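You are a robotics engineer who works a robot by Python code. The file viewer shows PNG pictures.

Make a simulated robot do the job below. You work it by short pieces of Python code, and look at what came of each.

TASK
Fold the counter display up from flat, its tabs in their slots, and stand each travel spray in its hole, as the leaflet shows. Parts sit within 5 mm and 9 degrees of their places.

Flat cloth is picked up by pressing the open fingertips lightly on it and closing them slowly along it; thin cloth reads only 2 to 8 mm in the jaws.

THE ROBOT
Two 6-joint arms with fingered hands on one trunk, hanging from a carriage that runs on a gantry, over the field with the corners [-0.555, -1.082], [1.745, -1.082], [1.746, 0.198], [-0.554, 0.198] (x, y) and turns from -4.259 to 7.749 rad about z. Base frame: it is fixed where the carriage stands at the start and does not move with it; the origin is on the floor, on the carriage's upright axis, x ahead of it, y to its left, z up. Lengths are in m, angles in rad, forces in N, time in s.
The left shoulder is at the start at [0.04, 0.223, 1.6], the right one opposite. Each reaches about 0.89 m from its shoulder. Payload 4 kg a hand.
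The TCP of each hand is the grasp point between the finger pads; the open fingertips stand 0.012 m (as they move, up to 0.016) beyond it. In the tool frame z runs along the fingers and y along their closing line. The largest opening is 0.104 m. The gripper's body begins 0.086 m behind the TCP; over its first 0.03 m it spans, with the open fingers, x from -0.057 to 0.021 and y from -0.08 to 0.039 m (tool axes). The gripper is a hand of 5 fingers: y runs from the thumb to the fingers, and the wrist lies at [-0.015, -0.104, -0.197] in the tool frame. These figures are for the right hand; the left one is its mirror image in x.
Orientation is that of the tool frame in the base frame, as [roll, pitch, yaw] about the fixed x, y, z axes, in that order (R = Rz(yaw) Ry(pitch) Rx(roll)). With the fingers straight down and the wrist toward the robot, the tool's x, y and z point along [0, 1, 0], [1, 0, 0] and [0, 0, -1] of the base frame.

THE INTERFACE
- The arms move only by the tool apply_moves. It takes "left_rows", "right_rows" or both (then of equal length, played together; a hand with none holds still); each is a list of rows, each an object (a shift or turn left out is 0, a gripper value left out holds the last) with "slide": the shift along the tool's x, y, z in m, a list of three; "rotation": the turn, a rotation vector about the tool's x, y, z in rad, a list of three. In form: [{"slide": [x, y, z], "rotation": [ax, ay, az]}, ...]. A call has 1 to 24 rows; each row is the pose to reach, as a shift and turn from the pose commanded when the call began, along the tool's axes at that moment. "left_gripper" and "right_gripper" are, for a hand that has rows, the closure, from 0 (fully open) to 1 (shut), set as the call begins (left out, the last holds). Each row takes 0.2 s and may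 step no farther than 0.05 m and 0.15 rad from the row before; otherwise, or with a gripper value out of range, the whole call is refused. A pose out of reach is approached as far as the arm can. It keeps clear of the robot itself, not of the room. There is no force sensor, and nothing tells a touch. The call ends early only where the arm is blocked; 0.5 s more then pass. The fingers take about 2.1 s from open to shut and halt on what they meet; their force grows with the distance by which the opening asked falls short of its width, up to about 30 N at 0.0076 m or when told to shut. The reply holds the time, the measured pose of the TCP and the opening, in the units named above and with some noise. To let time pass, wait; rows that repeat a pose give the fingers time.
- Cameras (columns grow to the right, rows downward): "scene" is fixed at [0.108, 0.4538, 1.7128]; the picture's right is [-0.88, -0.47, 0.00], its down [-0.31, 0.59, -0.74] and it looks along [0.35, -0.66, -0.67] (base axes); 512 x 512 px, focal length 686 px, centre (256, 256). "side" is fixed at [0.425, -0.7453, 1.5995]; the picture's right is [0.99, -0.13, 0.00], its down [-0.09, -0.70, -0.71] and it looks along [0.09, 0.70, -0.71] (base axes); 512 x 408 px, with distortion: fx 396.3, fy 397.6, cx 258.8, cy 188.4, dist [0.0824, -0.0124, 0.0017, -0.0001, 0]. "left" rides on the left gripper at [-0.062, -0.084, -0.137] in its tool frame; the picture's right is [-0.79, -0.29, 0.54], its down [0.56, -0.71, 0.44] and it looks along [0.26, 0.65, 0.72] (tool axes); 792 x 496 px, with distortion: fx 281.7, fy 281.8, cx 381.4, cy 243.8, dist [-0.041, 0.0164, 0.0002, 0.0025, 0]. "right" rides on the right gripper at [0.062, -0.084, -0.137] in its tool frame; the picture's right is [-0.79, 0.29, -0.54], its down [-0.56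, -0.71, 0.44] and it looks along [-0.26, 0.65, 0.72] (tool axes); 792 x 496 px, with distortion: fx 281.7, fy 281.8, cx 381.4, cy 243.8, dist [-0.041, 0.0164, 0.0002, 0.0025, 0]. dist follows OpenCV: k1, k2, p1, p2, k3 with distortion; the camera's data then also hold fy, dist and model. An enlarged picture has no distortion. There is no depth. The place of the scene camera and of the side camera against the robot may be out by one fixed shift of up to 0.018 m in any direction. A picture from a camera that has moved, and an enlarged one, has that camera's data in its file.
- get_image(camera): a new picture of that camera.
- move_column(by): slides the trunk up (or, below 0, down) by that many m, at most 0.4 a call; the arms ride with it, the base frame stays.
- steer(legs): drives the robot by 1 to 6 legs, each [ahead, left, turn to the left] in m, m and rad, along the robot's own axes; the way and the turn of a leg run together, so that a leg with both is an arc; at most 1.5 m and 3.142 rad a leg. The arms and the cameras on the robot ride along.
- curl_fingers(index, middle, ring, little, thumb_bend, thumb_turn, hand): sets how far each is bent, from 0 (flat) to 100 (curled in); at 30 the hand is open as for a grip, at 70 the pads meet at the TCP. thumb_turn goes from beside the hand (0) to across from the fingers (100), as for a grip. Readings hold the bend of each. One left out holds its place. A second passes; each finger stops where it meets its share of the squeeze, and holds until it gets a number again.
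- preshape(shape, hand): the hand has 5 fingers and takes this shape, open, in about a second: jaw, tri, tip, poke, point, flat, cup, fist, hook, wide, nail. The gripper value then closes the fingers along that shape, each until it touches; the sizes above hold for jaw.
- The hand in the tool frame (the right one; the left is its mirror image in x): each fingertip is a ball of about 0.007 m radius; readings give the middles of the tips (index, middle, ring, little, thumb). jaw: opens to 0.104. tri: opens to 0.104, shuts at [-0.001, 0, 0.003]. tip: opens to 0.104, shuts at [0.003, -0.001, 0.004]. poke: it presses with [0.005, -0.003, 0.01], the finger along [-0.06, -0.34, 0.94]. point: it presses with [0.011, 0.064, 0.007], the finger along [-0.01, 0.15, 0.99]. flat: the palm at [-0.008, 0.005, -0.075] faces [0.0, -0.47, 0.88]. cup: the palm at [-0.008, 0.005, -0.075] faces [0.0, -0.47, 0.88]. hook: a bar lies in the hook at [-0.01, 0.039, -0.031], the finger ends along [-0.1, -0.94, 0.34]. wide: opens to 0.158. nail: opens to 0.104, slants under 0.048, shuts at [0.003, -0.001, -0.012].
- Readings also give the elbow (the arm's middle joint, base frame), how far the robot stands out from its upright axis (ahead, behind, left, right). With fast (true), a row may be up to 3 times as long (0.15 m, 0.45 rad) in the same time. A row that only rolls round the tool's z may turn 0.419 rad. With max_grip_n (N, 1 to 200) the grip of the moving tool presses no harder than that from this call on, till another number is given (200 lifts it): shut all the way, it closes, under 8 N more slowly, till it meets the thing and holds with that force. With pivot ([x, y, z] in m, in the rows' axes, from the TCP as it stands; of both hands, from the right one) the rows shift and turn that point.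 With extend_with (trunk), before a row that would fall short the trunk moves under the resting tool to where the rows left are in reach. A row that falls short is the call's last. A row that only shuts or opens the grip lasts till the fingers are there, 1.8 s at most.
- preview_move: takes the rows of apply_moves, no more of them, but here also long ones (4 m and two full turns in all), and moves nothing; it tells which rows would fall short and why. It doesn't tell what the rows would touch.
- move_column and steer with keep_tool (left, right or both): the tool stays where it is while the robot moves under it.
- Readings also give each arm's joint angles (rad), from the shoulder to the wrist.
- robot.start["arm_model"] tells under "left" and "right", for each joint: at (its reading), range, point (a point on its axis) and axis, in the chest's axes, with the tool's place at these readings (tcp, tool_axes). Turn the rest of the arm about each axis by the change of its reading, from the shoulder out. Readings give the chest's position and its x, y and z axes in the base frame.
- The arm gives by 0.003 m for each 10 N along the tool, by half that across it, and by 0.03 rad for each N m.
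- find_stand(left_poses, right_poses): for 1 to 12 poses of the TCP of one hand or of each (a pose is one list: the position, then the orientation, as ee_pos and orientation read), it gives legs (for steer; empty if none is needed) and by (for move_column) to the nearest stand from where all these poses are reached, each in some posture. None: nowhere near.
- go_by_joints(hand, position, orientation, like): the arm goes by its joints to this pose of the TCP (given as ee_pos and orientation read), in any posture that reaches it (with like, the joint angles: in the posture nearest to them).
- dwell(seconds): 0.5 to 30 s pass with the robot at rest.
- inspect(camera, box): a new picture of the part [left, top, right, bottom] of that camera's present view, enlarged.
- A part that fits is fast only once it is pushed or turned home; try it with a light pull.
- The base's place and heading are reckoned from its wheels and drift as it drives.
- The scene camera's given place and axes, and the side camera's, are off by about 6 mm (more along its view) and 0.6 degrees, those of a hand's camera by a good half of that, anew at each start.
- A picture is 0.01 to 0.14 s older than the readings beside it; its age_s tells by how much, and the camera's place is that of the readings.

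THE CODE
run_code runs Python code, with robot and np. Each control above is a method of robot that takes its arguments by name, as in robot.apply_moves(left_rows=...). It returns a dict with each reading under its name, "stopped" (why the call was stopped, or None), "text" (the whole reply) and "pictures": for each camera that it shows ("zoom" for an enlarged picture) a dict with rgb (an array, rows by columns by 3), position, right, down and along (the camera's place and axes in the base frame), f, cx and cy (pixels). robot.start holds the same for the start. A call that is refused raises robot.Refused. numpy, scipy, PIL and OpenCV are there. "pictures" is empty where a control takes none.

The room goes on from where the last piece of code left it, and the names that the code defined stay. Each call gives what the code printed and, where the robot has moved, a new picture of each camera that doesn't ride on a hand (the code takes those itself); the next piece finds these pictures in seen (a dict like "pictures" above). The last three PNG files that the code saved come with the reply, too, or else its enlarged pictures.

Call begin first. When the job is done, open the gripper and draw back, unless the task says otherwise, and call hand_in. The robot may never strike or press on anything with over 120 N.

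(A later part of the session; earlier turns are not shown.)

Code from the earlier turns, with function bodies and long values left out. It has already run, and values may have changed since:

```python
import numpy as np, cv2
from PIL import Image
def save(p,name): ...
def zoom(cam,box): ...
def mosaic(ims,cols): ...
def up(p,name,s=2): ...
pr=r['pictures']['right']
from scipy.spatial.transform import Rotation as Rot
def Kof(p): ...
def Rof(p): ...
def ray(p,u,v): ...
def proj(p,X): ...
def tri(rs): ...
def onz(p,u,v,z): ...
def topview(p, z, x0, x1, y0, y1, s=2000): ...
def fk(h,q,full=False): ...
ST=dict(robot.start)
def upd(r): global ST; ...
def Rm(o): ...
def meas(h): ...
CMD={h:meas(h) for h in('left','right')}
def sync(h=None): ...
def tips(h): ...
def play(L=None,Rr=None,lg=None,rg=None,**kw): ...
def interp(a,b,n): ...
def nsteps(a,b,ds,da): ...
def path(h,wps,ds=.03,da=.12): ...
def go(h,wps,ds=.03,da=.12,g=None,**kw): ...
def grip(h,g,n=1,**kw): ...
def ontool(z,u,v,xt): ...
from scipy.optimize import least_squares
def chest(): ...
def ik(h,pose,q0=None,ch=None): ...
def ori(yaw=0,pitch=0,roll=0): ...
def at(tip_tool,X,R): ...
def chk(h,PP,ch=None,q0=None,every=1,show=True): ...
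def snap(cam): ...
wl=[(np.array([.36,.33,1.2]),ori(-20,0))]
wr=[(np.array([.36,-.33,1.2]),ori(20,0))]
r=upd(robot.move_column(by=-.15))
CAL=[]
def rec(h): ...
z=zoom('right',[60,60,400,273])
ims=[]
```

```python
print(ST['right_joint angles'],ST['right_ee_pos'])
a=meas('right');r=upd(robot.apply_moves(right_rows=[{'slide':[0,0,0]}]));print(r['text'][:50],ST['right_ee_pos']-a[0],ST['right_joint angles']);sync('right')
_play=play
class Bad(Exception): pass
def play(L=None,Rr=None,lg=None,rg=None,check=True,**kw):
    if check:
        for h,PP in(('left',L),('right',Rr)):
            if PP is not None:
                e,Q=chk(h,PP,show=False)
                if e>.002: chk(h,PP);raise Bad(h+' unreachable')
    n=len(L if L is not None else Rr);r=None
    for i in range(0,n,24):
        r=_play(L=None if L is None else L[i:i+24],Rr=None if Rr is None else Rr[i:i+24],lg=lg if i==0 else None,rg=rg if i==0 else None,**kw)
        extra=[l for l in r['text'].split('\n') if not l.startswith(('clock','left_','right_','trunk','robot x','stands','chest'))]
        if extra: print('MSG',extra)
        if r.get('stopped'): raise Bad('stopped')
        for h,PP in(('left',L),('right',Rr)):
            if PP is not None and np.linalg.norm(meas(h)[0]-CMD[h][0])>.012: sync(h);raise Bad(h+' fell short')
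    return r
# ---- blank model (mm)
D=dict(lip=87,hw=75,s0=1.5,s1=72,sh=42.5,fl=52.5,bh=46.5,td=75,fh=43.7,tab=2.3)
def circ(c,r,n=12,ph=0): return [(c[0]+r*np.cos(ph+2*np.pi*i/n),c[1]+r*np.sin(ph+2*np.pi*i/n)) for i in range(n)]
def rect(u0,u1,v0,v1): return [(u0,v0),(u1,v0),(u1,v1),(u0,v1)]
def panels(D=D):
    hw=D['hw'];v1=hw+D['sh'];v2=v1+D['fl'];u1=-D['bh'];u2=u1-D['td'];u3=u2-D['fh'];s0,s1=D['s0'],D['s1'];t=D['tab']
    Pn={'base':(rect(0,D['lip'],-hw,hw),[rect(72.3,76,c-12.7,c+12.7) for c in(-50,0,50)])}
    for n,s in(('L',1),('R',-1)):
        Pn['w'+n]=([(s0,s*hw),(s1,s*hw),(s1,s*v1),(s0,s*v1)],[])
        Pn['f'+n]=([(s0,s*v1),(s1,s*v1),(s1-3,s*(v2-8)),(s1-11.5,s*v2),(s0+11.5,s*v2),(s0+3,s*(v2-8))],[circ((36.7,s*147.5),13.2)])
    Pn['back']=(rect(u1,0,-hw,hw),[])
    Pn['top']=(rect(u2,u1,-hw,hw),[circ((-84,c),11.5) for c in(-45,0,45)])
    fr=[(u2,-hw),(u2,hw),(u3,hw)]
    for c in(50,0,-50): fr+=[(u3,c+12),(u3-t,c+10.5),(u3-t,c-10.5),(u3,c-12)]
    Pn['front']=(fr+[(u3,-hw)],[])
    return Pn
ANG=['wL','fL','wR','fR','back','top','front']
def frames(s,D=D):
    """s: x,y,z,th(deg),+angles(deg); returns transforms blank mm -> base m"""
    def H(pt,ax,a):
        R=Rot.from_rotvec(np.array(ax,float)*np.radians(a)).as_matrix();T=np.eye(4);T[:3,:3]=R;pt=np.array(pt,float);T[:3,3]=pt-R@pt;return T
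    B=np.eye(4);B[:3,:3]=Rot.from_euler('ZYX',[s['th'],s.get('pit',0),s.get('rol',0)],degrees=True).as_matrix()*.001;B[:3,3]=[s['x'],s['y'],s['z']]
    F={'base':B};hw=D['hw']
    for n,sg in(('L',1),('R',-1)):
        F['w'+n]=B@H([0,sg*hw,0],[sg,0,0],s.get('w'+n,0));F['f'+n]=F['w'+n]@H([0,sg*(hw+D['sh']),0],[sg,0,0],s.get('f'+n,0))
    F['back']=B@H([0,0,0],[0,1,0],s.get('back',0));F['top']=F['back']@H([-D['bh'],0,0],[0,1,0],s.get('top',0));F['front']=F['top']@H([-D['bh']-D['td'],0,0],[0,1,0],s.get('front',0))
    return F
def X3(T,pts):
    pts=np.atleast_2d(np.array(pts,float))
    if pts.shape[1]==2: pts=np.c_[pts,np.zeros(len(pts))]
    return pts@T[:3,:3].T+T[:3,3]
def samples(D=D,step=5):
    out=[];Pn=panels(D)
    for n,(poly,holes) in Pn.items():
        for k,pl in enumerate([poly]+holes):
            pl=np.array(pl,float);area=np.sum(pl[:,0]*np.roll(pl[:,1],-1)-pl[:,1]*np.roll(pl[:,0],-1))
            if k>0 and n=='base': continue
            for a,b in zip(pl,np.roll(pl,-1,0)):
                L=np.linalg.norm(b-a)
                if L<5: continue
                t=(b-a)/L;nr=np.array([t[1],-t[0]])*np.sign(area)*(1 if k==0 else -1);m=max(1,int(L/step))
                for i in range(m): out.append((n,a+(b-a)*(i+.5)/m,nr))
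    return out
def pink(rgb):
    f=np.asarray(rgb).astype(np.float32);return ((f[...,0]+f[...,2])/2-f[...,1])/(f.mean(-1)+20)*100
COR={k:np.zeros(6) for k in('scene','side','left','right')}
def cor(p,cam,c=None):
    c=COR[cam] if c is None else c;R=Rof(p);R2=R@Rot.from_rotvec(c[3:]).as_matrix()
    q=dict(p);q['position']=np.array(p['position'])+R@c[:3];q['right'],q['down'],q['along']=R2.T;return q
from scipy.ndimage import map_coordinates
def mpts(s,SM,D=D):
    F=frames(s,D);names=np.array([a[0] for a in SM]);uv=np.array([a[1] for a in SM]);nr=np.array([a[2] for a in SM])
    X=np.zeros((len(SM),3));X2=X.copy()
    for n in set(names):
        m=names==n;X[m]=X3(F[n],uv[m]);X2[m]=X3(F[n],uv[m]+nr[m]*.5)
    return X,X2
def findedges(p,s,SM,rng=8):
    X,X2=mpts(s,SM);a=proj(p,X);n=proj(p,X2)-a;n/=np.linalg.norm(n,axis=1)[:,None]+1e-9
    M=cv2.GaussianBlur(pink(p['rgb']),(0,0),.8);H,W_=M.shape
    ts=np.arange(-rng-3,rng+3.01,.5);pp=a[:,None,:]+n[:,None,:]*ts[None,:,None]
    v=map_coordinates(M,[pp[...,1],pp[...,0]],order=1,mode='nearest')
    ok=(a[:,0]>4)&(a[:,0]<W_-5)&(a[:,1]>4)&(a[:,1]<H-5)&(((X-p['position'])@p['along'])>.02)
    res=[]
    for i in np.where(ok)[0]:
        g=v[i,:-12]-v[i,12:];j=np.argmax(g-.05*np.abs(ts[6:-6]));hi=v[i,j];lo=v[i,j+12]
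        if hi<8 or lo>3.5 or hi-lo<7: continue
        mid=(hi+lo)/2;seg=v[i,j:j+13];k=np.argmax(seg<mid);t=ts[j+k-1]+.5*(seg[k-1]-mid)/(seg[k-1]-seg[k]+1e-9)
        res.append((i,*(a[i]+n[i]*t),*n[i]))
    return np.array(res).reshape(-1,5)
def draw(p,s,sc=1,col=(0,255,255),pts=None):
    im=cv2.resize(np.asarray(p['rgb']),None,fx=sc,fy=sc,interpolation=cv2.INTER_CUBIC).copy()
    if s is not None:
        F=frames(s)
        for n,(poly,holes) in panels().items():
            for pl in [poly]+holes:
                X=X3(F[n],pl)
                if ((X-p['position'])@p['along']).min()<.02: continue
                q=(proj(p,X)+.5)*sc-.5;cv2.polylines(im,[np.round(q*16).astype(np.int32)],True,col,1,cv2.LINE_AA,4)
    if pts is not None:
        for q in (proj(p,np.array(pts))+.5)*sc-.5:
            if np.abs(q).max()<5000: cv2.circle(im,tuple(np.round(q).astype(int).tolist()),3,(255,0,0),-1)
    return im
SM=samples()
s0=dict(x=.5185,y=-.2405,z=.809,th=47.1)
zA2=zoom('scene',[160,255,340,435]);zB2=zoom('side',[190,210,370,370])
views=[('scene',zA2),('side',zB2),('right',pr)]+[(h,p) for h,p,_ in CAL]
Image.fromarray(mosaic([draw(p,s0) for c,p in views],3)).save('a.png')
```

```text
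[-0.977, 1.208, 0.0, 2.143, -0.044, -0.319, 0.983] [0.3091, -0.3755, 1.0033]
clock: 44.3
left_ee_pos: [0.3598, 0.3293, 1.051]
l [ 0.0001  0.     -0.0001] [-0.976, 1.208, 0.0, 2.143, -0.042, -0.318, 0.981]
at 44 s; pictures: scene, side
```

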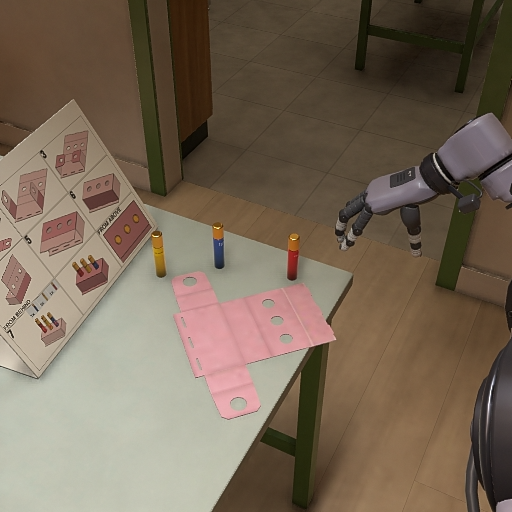

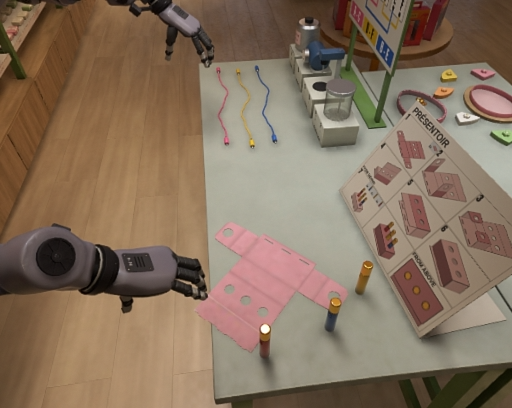

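View /workdir/runs/start0/a.png

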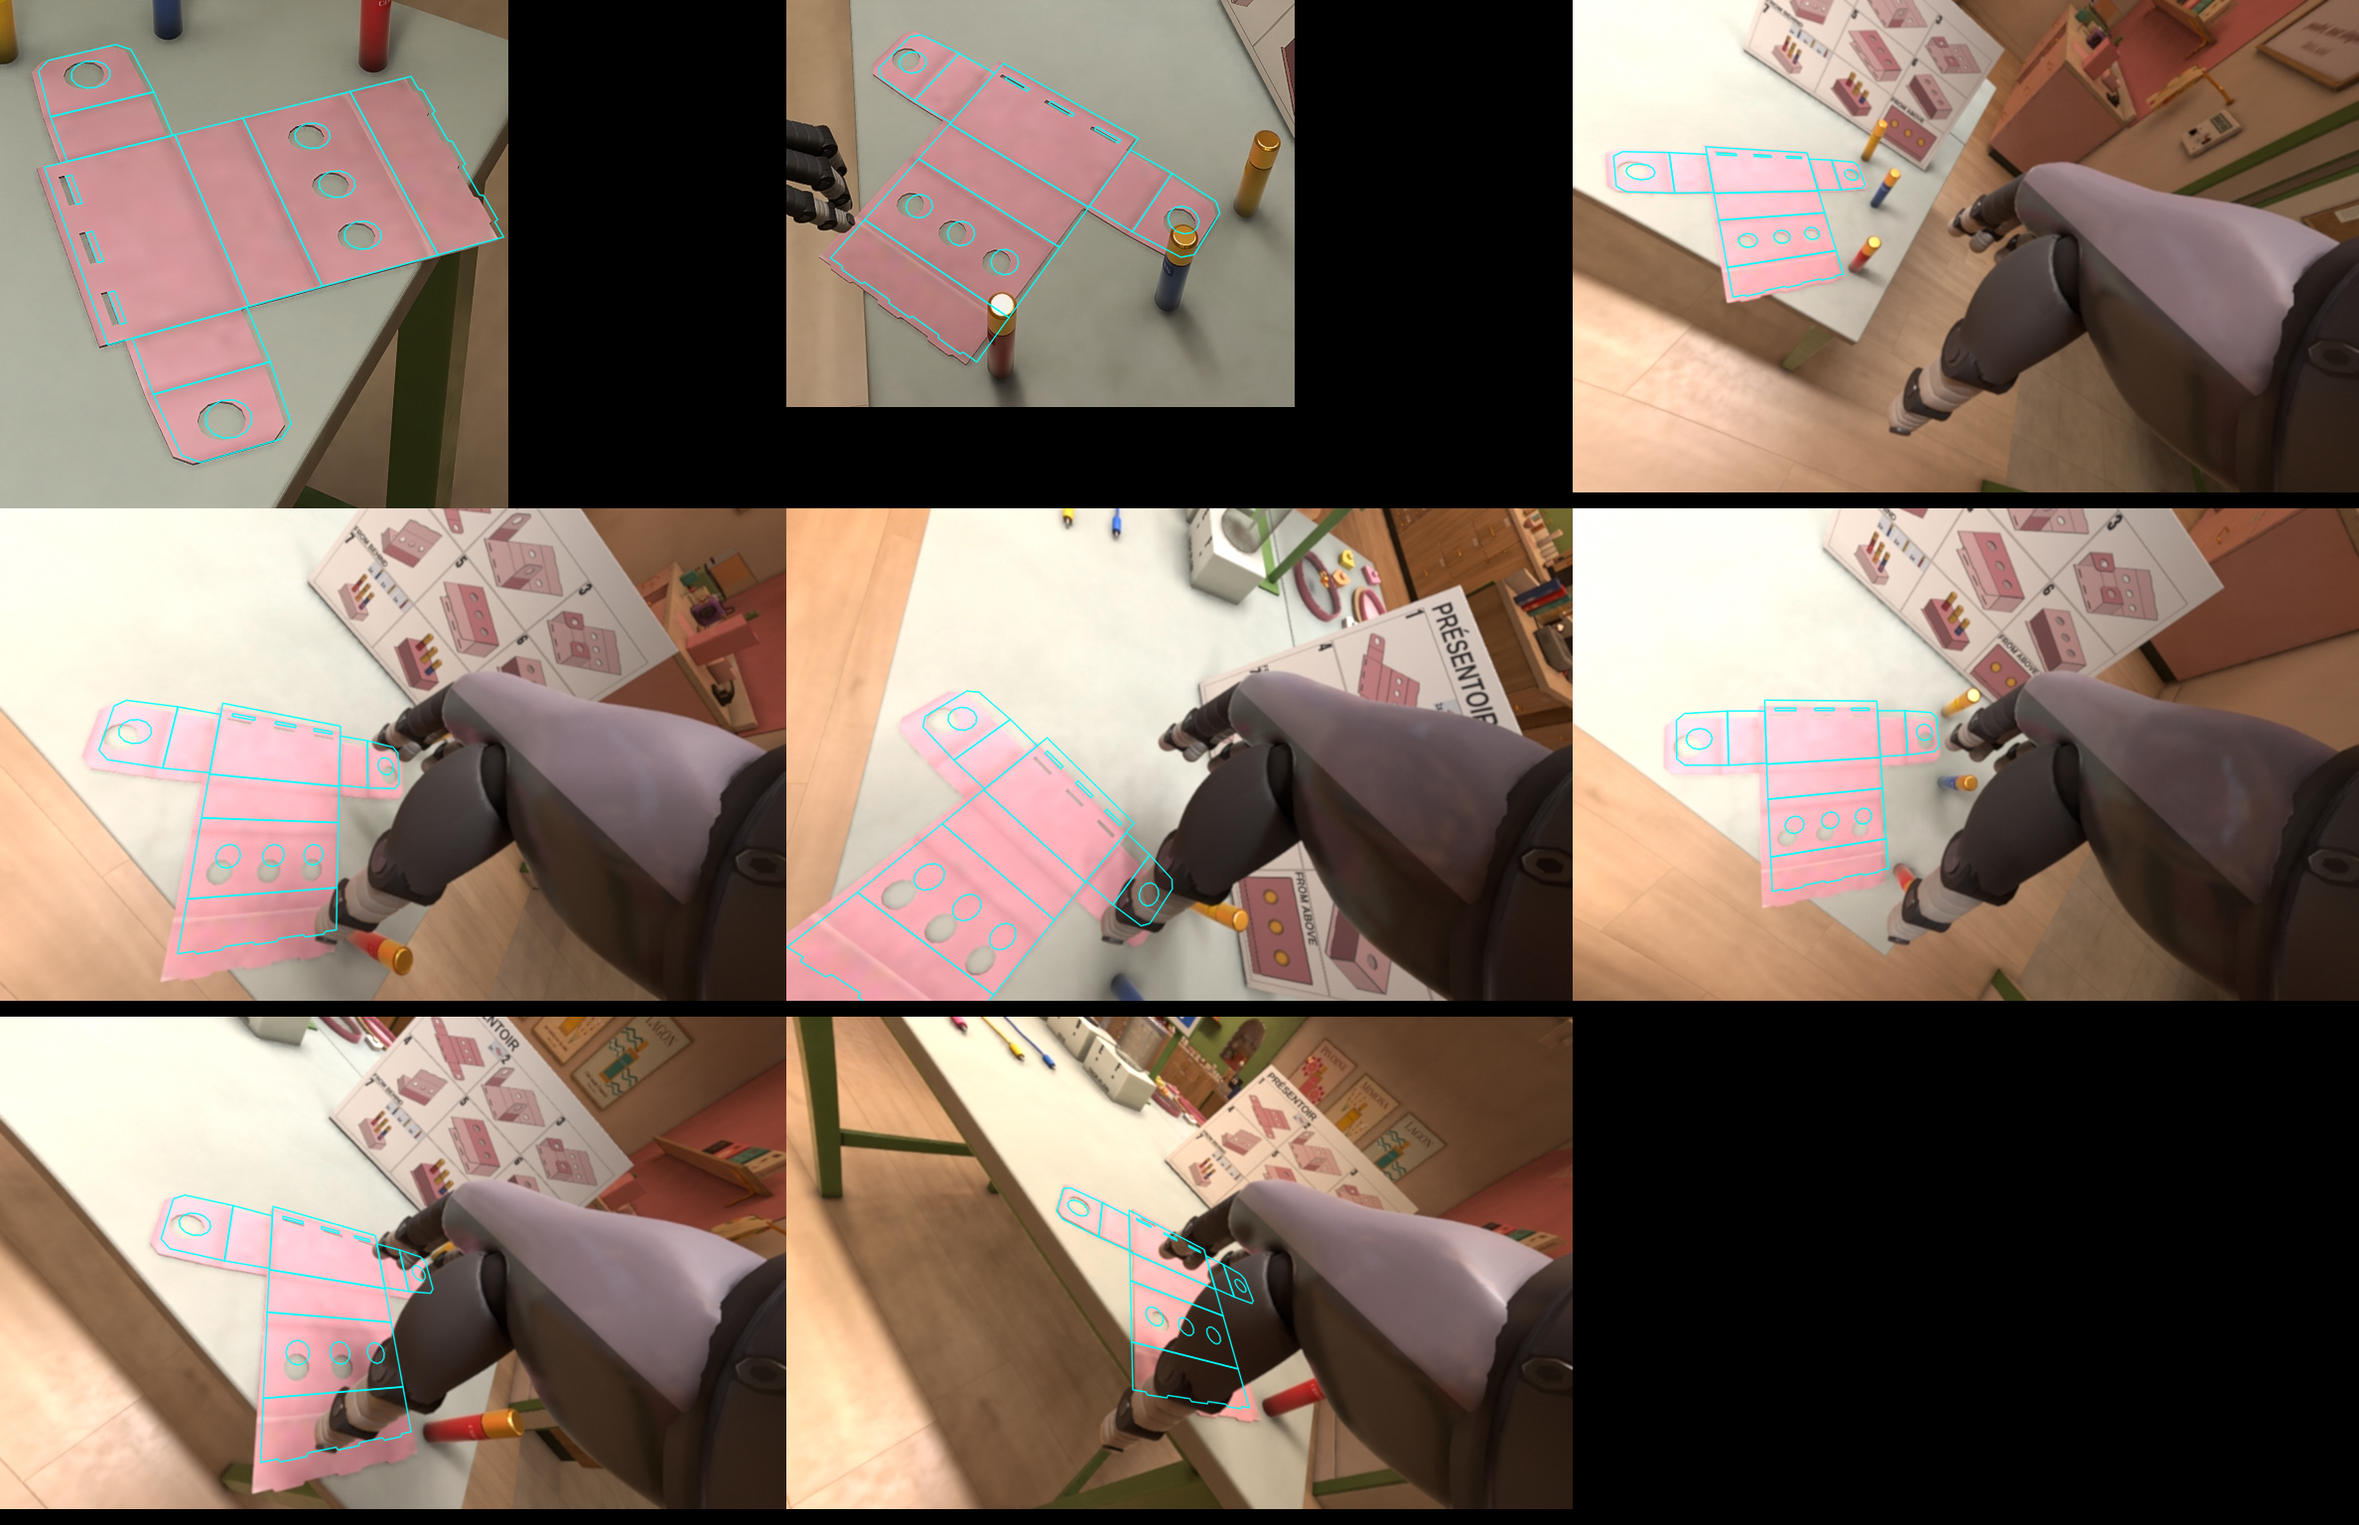

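```python
def resid(p,s,E,D=D,SM_=None):
    SM_=SM if SM_ is None else SM_
    X,_=mpts(s,[SM_[int(i)] for i in E[:,0]],D);a=proj(p,X)
    return np.sum((a-E[:,1:3])*E[:,3:5],1)
def fit(ps,s,keys=('x','y','th'),rngs=(14,8,4,3),SM_=None,verbose=True):
    SM_=SM if SM_ is None else SM_;s=dict(s)
    for rg in rngs:
        Es=[findedges(p,s,SM_,rg) for p in ps]
        def f(x):
            t=dict(s);t.update(zip(keys,x));return np.concatenate([resid(p,t,E,SM_=SM_) for p,E in zip(ps,Es) if len(E)])
        o=least_squares(f,[s.get(k,0) for k in keys],loss='cauchy',f_scale=max(.7,rg/4),x_scale=[.001 if k in 'xyz' else .5 for k in keys]);s.update(zip(keys,map(float,o.x)))
    if verbose: print({k:round(v,4) for k,v in s.items()},'n',[len(E) for E in Es],'med',np.round(np.median(np.abs(o.fun)),2))
    return s
VS=[]
for c,p in views:
    s=dict(s0); 
    if c=='right': s['z']=.824
    VS.append(fit([p],s,('x','y','z','th'),(20,14,8,4,3)))
```

```text
{'x': 0.52, 'y': -0.2345, 'z': 0.8124, 'th': 47.0786} n [276] med 0.35
{'x': 0.5111, 'y': -0.2489, 'z': 0.8239, 'th': 46.4437} n [260] med 0.27
{'x': 0.5066, 'y': -0.2461, 'z': 0.8251, 'th': 46.2281} n [247] med 0.36
{'x': 0.5046, 'y': -0.2482, 'z': 0.8245, 'th': 46.2126} n [233] med 0.22
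{'x': 0.5042, 'y': -0.2518, 'z': 0.8261, 'th': 46.2584} n [189] med 0.24
{'x': 0.5054, 'y': -0.2469, 'z': 0.8253, 'th': 46.1758} n [231] med 0.23
{'x': 0.5023, 'y': -0.2488, 'z': 0.8228, 'th': 46.3124} n [186] med 0.35
{'x': 0.5038, 'y': -0.2498, 'z': 0.8221, 'th': 46.4723} n [116] med 0.31
at 44 s; pictures: none, as the robot has not moved
```

```python
EE=[findedges(p,s,SM,3) for (c,p),s in zip(views,VS)]
def bundle(views,EE,s,cams,fixz=None):
    def unpack(x):
        t=dict(s);t.update(x=x[0],y=x[1],z=x[2],th=x[3]);return t,{c:x[5+6*i:11+6*i] for i,c in enumerate(cams)},x[4]
    def f(x):
        t,C,sc=unpack(x);out=[]
        for (c,p),E in zip(views,EE):
            q=cor(p,c,C.get(c));X,_=mpts(t,[SM[int(i)] for i in E[:,0]]);o_=np.array([t['x'],t['y'],t['z']]);X=o_+(X-o_)*sc
            out.append(np.sum((proj(q,X)-E[:,1:3])*E[:,3:5],1)*.3)
        for c in cams:
            sg=np.array([.003]*3+[.006]*3) if c in('left','right') else np.array([.015]*3+[.01]*3)
            out.append(C[c]/sg)
        if fixz: out.append([(x[2]-fixz)/.0001])
        return np.concatenate(out)
    x0=np.r_[s['x'],s['y'],s['z'],s['th'],1,np.zeros(6*len(cams))]
    o=least_squares(f,x0,loss='soft_l1',x_scale=[.001]*3+[.3,.003]+[.002]*(6*len(cams)))
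    t,C,sc=unpack(o.x);print(t,sc,np.median(np.abs(o.fun))/.3);print(C);return t,C,sc
s1,C,sc=bundle(views,EE,VS[3],['scene','side','right'])
```

```text
{'x': np.float64(0.5092457442237873), 'y': np.float64(-0.24980889882514032), 'z': np.float64(0.8222940926199758), 'th': np.float64(46.504348227260316)} 0.998766354162492 0.41259173416150463
{'scene': array([ 0.0042, -0.0048,  0.0021,  0.0063,  0.0107,  0.0039]), 'side': array([-0.0037,  0.0015,  0.0013, -0.0006,  0.0017, -0.0024]), 'right': array([ 0.0037, -0.0034,  0.0061, -0.005 , -0.0033, -0.0066])}
at 44 s; pictures: none, as the robot has not moved
```

```python
for c in C: COR[c]=C[c]
BS={k:float(v) for k,v in s1.items()}
def B(u,v,w=0,panel='base',s=None): return X3(frames(BS if s is None else s)[panel],[[u,v,w]])[0]
c0=B(-2,6);Rg=ori(BS['th'],-.8)
go('right',[(np.array([.40,-.30,1.0]),ori(30,0)),(np.r_[c0[:2],.97],Rg),(np.r_[c0[:2],.86],Rg)])
def st(h): 
    p,R=meas(h);print('cmd',CMD[h][0],'d',((p-CMD[h][0])*1000).round(1),'rot',(Rot.from_matrix(R@CMD[h][1].T).as_rotvec()*1000).round(0),'tipz',(tips(h)[:,2]*1000).round(1),'loc',(np.array(ST[h+'_fingertips'])[[0,1,4]]*1000).round(1).tolist())
for z in [.845,.842,.840,.839,.838,.837,.836,.835,.834,.833]:
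    go('right',(np.r_[c0[:2],z],Rg));st('right')
```

```text
MSG ["right joints allow a turn about the tool's z of: [1.571, -1.222]"]
MSG ["right joints allow a turn about the tool's z of: [1.745, -1.047]"]
cmd [ 0.5035 -0.2471  0.845 ] d [-1.7 -1.4 -1.9] rot [-7.  5. -1.] tipz [839.3 839.7 842.3 861.7 841. ] loc [[10.4, 54.1, 4.1], [-10.2, 59.0, 3.7], [0.1, -60.5, 1.8]]
MSG ["right joints allow a turn about the tool's z of: [1.745, -1.047]"]
cmd [ 0.5035 -0.2471  0.842 ] d [-1.7  0.5 -1.8] rot [-7.  5. -1.] tipz [836.4 836.8 839.4 858.8 838.1] loc [[10.4, 54.1, 4.1], [-10.2, 59.0, 3.7], [0.1, -60.5, 1.8]]
MSG ["right joints allow a turn about the tool's z of: [1.745, -0.873]"]
cmd [ 0.5035 -0.2471  0.84  ] d [ 0.7 -2.  -1.3] rot [-7.  5. -1.] tipz [834.9 835.3 837.9 857.3 836.6] loc [[10.4, 54.1, 4.1], [-10.2, 59.0, 3.7], [0.1, -60.5, 1.8]]
MSG ["right joints allow a turn about the tool's z of: [1.745, -0.873]"]
cmd [ 0.5035 -0.2471  0.839 ] d [-2.5 -2.7 -0.5] rot [-7.  5. -1.] tipz [834.7 835.1 837.7 857.1 836.4] loc [[10.4, 54.1, 4.1], [-10.2, 59.0, 3.7], [0.1, -60.5, 1.8]]
MSG ["right joints allow a turn about the tool's z of: [1.745, -0.873]"]
cmd [ 0.5035 -0.2471  0.838 ] d [-1.3 -1.3 -2. ] rot [-7.  5. -1.] tipz [832.2 832.6 835.2 854.6 833.9] loc [[10.4, 54.1, 4.1], [-10.2, 59.0, 3.7], [0.1, -60.5, 1.8]]
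MSG ["right joints allow a turn about the tool's z of: [1.745, -0.873]"]
cmd [ 0.5035 -0.2471  0.837 ] d [-0.7 -1.7 -2.1] rot [-7.  5. -1.] tipz [831.1 831.5 834.1 853.5 832.8] loc [[10.4, 54.1, 4.1], [-10.2, 59.0, 3.7], [0.1, -60.5, 1.8]]
MSG ["right joints allow a turn about the tool's z of: [1.745, -0.873]"]
cmd [ 0.5035 -0.2471  0.836 ] d [-0.4 -1.5 -1.5] rot [-7.  5. -1.] tipz [830.7 831.1 833.7 853.1 832.4] loc [[10.4, 54.1, 4.1], [-10.2, 59.0, 3.7], [0.1, -60.5, 1.8]]
MSG ["right joints allow a turn about the tool's z of: [1.745, -0.873]"]
cmd [ 0.5035 -0.2471  0.835 ] d [-0.1 -2.2 -1.9] rot [-7.  5. -1.] tipz [829.3 829.7 832.3 851.7 831. ] loc [[10.4, 54.1, 4.1], [-10.2, 59.0, 3.7], [0.1, -60.5, 1.8]]
MSG ["right joints allow a turn about the tool's z of: [1.745, -0.873]"]
cmd [ 0.5035 -0.2471  0.834 ] d [ 0.3 -2.  -1.2] rot [-5.  4. -1.] tipz [829.1 829.2 832.1 851.5 830.5] loc [[10.4, 54.1, 4.1], [-9.1, 58.2, 4.1], [0.1, -60.5, 1.8]]
MSG ["right joints allow a turn about the tool's z of: [1.745, -0.873]"]
cmd [ 0.5035 -0.2471  0.833 ] d [-0.6 -0.8  0.2] rot [-2.  0. -2.] tipz [829.8 829.8 832.8 852.1 830.6] loc [[10.4, 54.1, 4.1], [-10.0, 58.9, 4.2], [0.1, -60.5, 1.8]]
at 53 s; pictures: scene, side
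```

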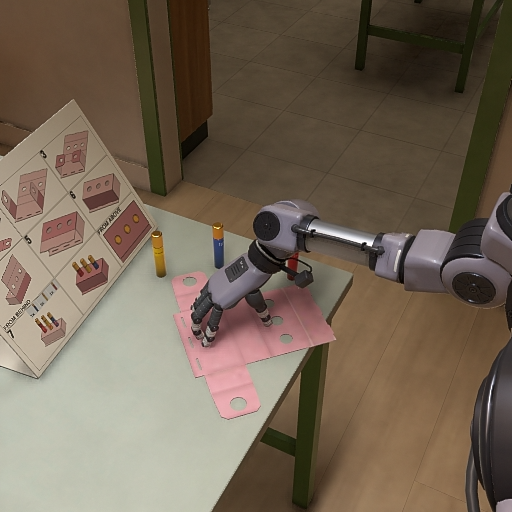

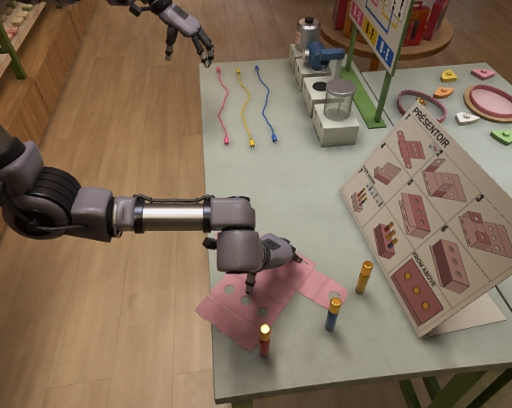

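```python
ZC=0.8225;ZT=0.821
def play(L=None,Rr=None,lg=None,rg=None,check=True,**kw):
    if check:
        for h,PP in(('left',L),('right',Rr)):
            if PP is not None:
                e,Q=chk(h,PP,show=False)
                if e>.002: chk(h,PP);raise Bad(h+' unreachable')
    n=len(L if L is not None else Rr);r=None
    for i in range(0,n,24):
        r=_play(L=None if L is None else L[i:i+24],Rr=None if Rr is None else Rr[i:i+24],lg=lg if i==0 else None,rg=rg if i==0 else None,**kw)
        extra=[l for l in r['text'].split('\n') if not l.startswith(('clock','left_','right_','trunk','robot x','stands','chest','right joints allow','left joints allow'))]
        if extra: print('MSG',extra)
        if r.get('stopped'): raise Bad('stopped')
        for h,PP in(('left',L),('right',Rr)):
            if PP is not None and np.linalg.norm(meas(h)[0]-CMD[h][0])>.012: sync(h);raise Bad(h+' fell short')
    return r
def boxaround(cam,X,half):
    p=FIX[cam];q=proj(cor(p,cam),X)[0];H,W_=p['rgb'].shape[:2];hh=half*H/W_
    l=np.clip(q[0]-half,0,W_-2*half);t=np.clip(q[1]-hh,0,H-2*hh);return [int(l),int(t),int(l+2*half),int(t+2*hh)]
FIX={c:robot.start['pictures'][c] for c in('scene','side')}
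def look(X=None,hs=100,hd=90):
    X=B(-20,0) if X is None else X
    return [cor(zoom('scene',boxaround('scene',X,hs)),'scene'),cor(zoom('side',boxaround('side',X,hd)),'side')]
def show(ps,s=None,name='a.png',sc=1.5,pts=None,cols=2):
    Image.fromarray(mosaic([draw(p,s,sc if p['rgb'].shape[1]<600 else 1,pts=pts) for p in ps],cols)).save(name)
def moved(s,a,b):
    """blank pose after riding with the hand from pose a to pose b"""
    dR=b[1]@a[1].T;dth=np.degrees(np.arctan2(dR[1,0],dR[0,0]));o=b[0]+dR@(np.array([s['x'],s['y'],s['z']])-a[0])
    t=dict(s);t.update(x=o[0],y=o[1],th=s['th']+dth);return t
go('right',(np.r_[c0[:2],.8315],Rg));st('right')
a=CMD['right'];b=(a[0]+[0,.04,0],a[1])
go('right',b,ds=.008);st('right')
ps=look();sp=moved(BS,a,b);print(sp);BS=fit(ps,sp);show(ps,BS)
```

```text
cmd [ 0.5035 -0.2471  0.8315] d [-0.6 -1.1  2.2] rot [ 2. -7. -0.] tipz [830.7 830.8 833.8 853.2 830.7] loc [[10.4, 54.1, 4.1], [-10.0, 58.9, 4.2], [0.1, -60.5, 1.8]]
cmd [ 0.5035 -0.2071  0.8315] d [ 0.4 -1.2 -0.3] rot [-4. -1. -3.] tipz [828.1 827.7 830.8 850.3 828.7] loc [[10.9, 55.2, 3.7], [-10.0, 58.9, 4.2], [0.1, -60.5, 1.8]]
{'x': np.float64(0.5092457442237873), 'y': np.float64(-0.2098088988251403), 'z': 0.8222940926199758, 'th': np.float64(46.504348227260316)}
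{'x': 0.5104, 'y': -0.2292, 'z': 0.8223, 'th': 46.7206} n [241, 188] med 0.26
at 55 s; pictures: scene, side, a.png
```

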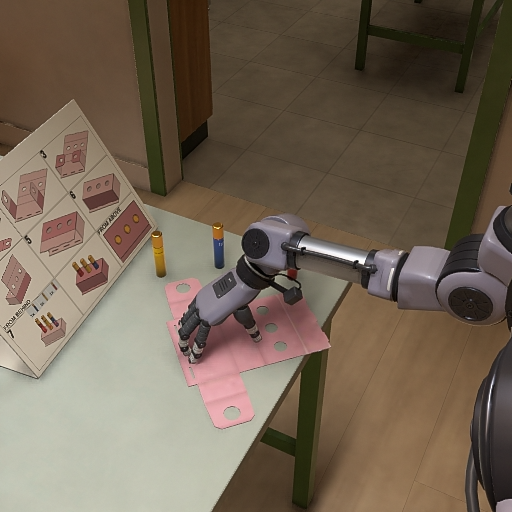

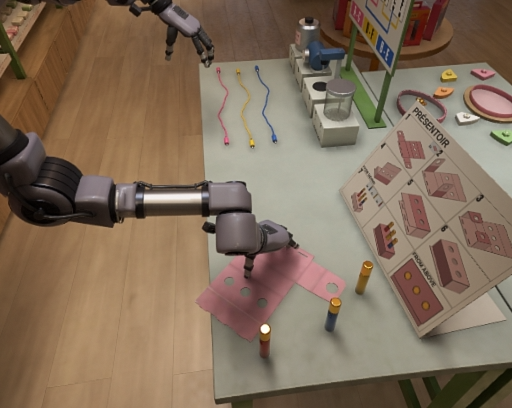

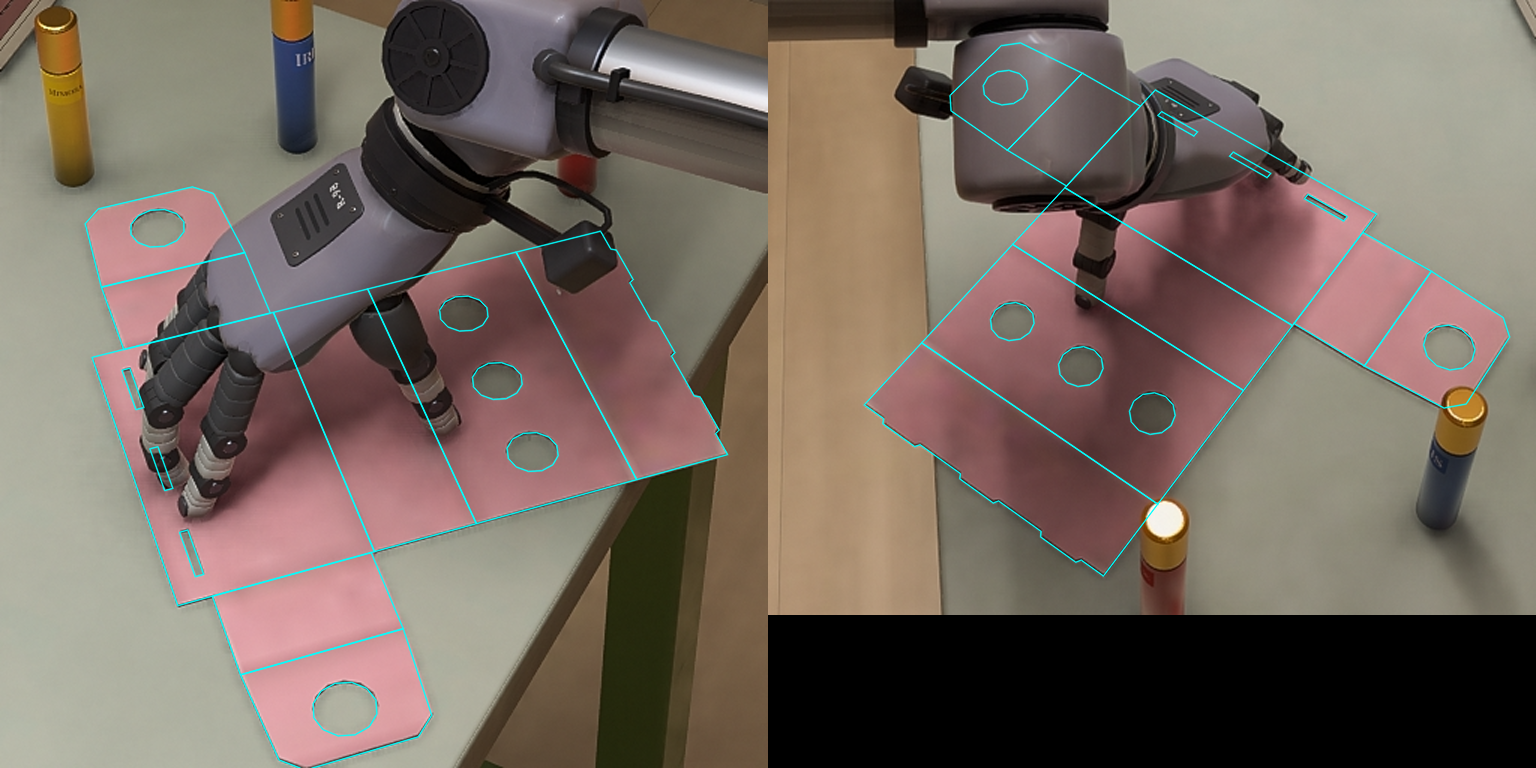

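```python
a=(CMD['right'][0]-[0,0,.002],CMD['right'][1]);go('right',a);st('right')
b=(a[0]+[0,.03,0],a[1])
go('right',b,ds=.005);st('right')
ps=look();sp=moved(BS,a,b);print(sp);BS=fit(ps,sp,rngs=(25,14,8,4,3));show(ps,BS)
```

```text
cmd [ 0.5035 -0.2071  0.8295] d [ 0.3 -0.8  0.5] rot [-4. -1. -3.] tipz [828.2 828.1 829.6 849.1 829.1] loc [[11.9, 59.8, 2.4], [-9.5, 58.6, 2.6], [0.3, -60.1, 0.2]]
cmd [ 0.5035 -0.1771  0.8295] d [ 1.4 -2.2  1.4] rot [-4. -6. -2.] tipz [827.7 827.1 830.8 850.3 828. ] loc [[11.7, 55.5, 3.9], [-9.8, 58.5, 4.7], [-1.2, -59.1, 2.0]]
{'x': np.float64(0.510374963914174), 'y': np.float64(-0.19924153411937418), 'z': 0.8222940926199758, 'th': np.float64(46.72058956813753)}
{'x': 0.513, 'y': -0.2038, 'z': 0.8223, 'th': 49.1634} n [238, 199] med 0.28
at 58 s; pictures: scene, side, a.png
```

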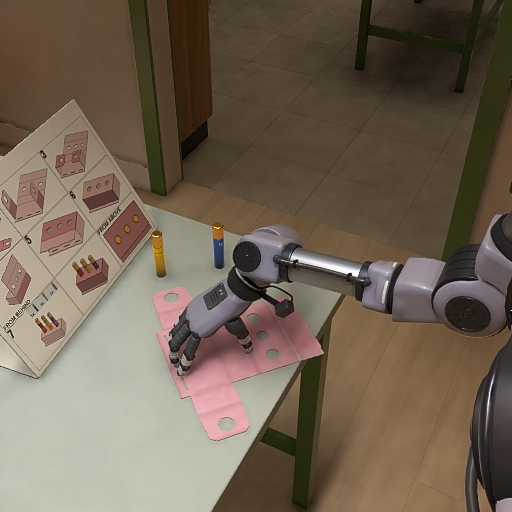

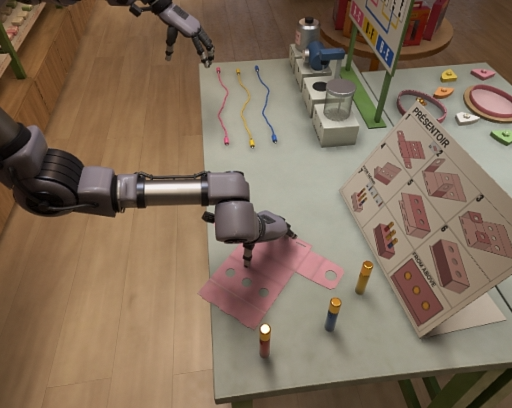

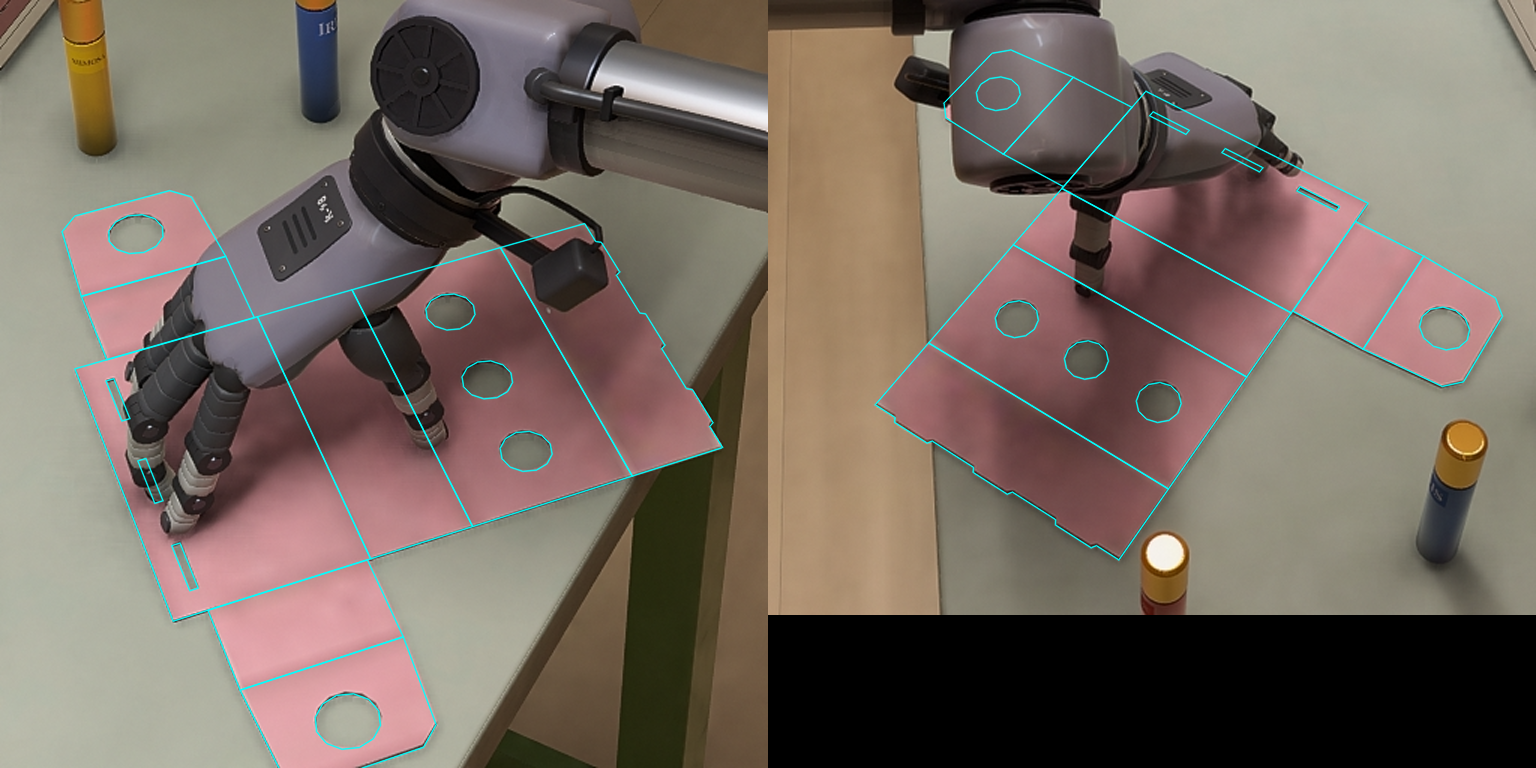

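```python
def Rz(d): return Rot.from_euler('z',d,degrees=True).as_matrix()
def drag(h,dx,dy,dth,keys=('x','y','th'),ds=.006,da=.05):
    global BS
    a=CMD[h];b=(a[0]+[dx,dy,0],Rz(dth)@a[1]);go(h,b,ds=ds,da=da);st(h)
    sp=moved(BS,a,b);BS_old=BS;BS=sp;ps=look();BS=fit(ps,sp,keys,rngs=(25,14,8,4,3));print(' slip',round((BS['x']-sp['x'])*1000,1),round((BS['y']-sp['y'])*1000,1),round(BS['th']-sp['th'],1));return ps
ps=drag('right',-.015,.03,5)
ps=drag('right',-.015,.02,15)
ps=drag('right',0,.005,20)
show(ps,BS)
```

```text
cmd [ 0.4885 -0.1471  0.8295] d [ 2.2 -1.   0.5] rot [-5. -0. -2.] tipz [828.5 827.2 829.5 848.9 828.4] loc [[11.1, 58.0, 2.1], [-9.7, 58.7, 3.5], [0.3, -57.0, 1.0]]
{'x': 0.5021, 'y': -0.1721, 'z': 0.8223, 'th': 54.6851} n [235, 208] med 0.27
 slip 1.8 0.8 0.5
cmd [ 0.4735 -0.1271  0.8295] d [ 0.6 -1.3  1.5] rot [-5.  1. -6.] tipz [829.4 828.2 830.3 849.7 829.2] loc [[11.1, 58.0, 2.1], [-10.3, 59.0, 3.3], [-0.5, -55.4, 1.3]]
{'x': 0.4911, 'y': -0.1477, 'z': 0.8223, 'th': 69.3878} n [222, 235] med 0.28
 slip -2.1 -0.0 -0.3
cmd [ 0.4735 -0.1221  0.8295] d [ 2.1 -0.8  1.9] rot [-3.  2. -6.] tipz [829.9 828.3 830.8 850.1 829.5] loc [[11.1, 58.0, 2.1], [-10.3, 58.9, 3.7], [0.0, -57.0, 1.3]]
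{'x': 0.4886, 'y': -0.1364, 'z': 0.8223, 'th': 82.4676} n [222, 256] med 0.27
 slip -8.4 -0.9 -6.9
at 67 s; pictures: scene, side, a.png
```

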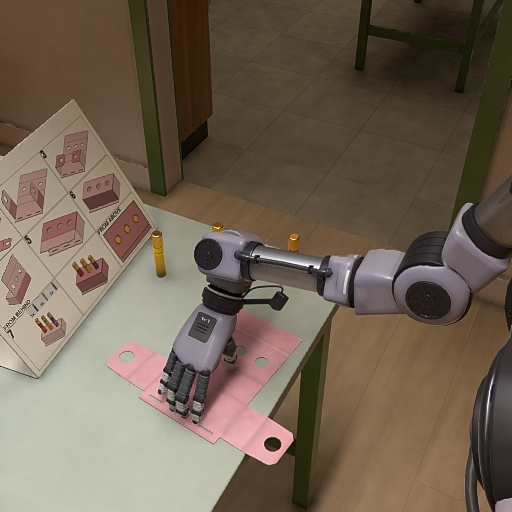

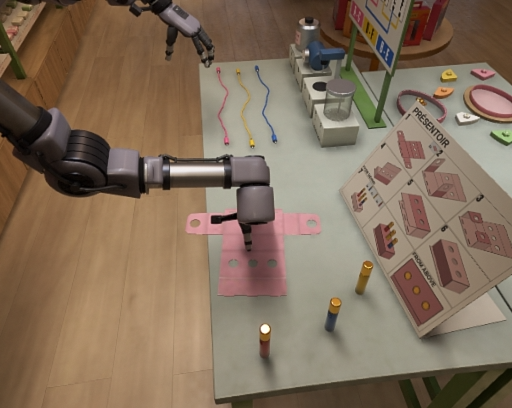

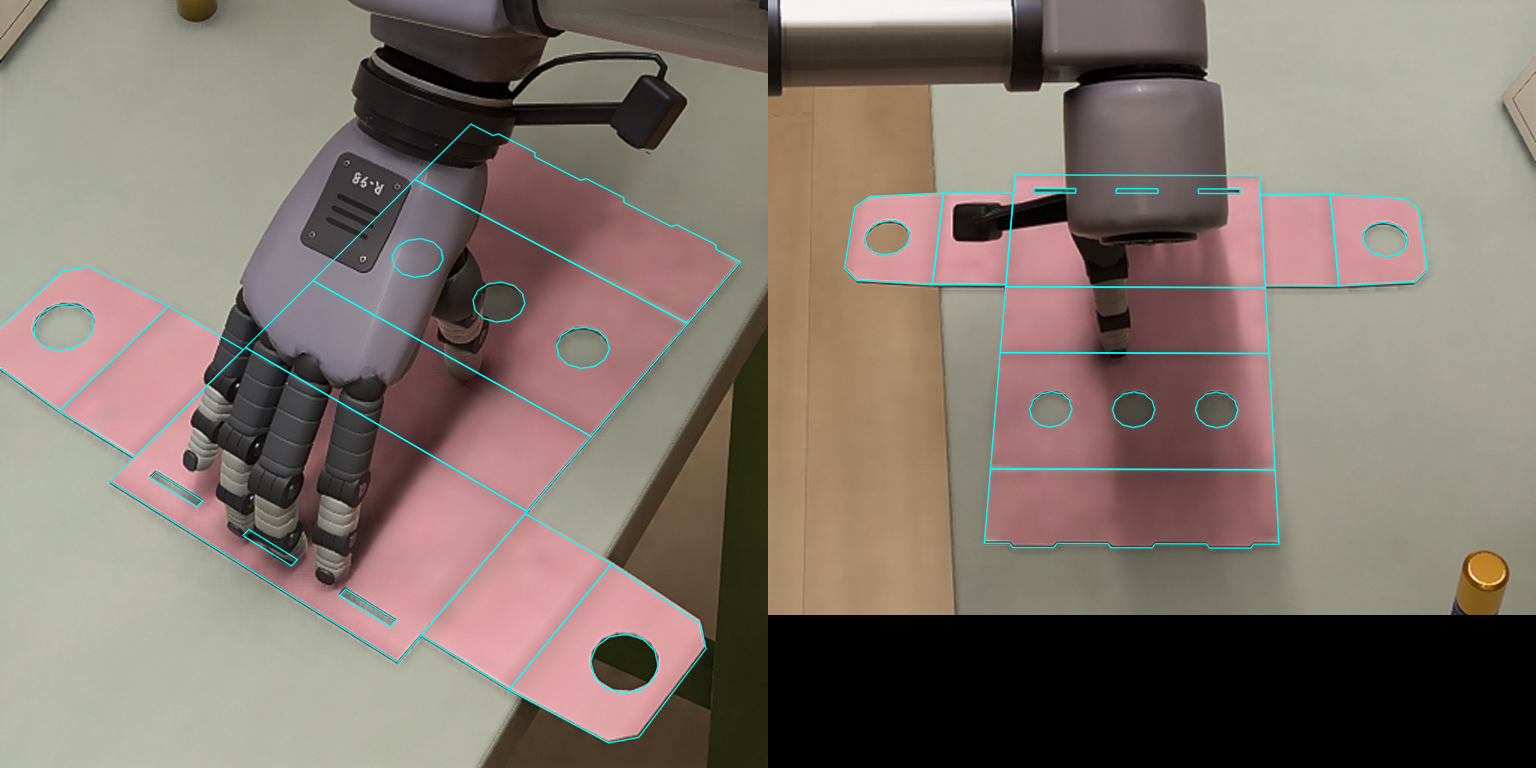

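```python
for (u,v) in [(932-768,100),(955-768,600)]: print(onz(ps[1],u/1.5,v/1.5,ZT))
for (u,v) in [(760,300),(460,755)]: print(onz(ps[0],u/1.5,v/1.5,ZT))
def lift(h,dz,ds=.01): go(h,(CMD[h][0]+[0,0,dz],CMD[h][1]),ds=ds)
lift('right',.03)
c0=B(-15,0);Rg=ori(10,-1.3)
go('right',[(np.r_[c0[:2],.86],Rg)]);go('right',[(np.r_[c0[:2],.836],Rg)],ds=.008);go('right',[(np.r_[c0[:2],.829],Rg)],ds=.003);st('right')
ps=drag('right',0,.005,20)
ps=drag('right',0,.005,20)
ps=drag('right',0,.005,20)
show(ps,BS)
```

```text
[0.3777 0.0314 0.821 ]
[ 0.3767 -0.3196  0.821 ]
[ 0.3757 -0.2747  0.821 ]
[ 0.3847 -0.0167  0.821 ]
  off right [-3.5347  4.3536 -1.5   ] 0.238
MSG ["right hand out of reach, approached as far as the arm can: row 11 (row 11: the arm would meet the robot's body; short by 0.003 m and 0.122 rad)"]
  off right [-4.2347  2.7536  0.1   ] 0.241
  off right [-1.7347  4.4536  2.5   ] 0.24
cmd [ 0.4866 -0.1513  0.829 ] d [-1.7  4.5  2.5] rot [  1.  -7. 240.] tipz [831.1 829.8 832.1 851.4 828.2] loc [[11.1, 58.0, 2.1], [-10.1, 56.3, 3.4], [0.0, -59.7, 1.5]]
  off right [-2.5347  5.3536  3.5   ] 0.23
cmd [ 0.4866 -0.1463  0.829 ] d [-2.5  5.4  3.5] rot [ -1.  -3. 230.] tipz [831.8 829.7 832.8 852.2 829.4] loc [[11.1, 58.0, 2.1], [-10.3, 58.7, 4.3], [0.3, -55.8, 1.7]]
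{'x': 0.4755, 'y': -0.1337, 'z': 0.8223, 'th': 92.4831} n [41, 73] med 2.48
 slip -7.8 -2.1 -10.0
  off right [-3.0347  2.8536  3.8   ] 0.227
cmd [ 0.4866 -0.1413  0.829 ] d [-3.   2.9  3.8] rot [  0.  -9. 227.] tipz [832.2 830.2 833.4 852.9 830.3] loc [[11.1, 58.0, 2.1], [-10.3, 58.7, 4.3], [-0.2, -55.8, 1.0]]
{'x': 0.4684, 'y': -0.1266, 'z': 0.8223, 'th': 109.8901} n [27, 38] med 2.03
 slip -3.5 6.7 -2.6
  off right [-5.0347  3.7536  3.3   ] 0.232
cmd [ 0.4866 -0.1363  0.829 ] d [-5.   3.8  3.3] rot [  0.  -8. 231.] tipz [831.5 829.5 832.8 852.3 829.9] loc [[11.1, 58.0, 2.1], [-10.3, 58.7, 4.3], [-0.2, -55.8, 1.0]]
{'x': 0.4606, 'y': -0.1242, 'z': 0.8223, 'th': 129.5737} n [22, 38] med 0.82
 slip -3.9 4.5 -0.3
at 85 s; pictures: scene, side, a.png
```

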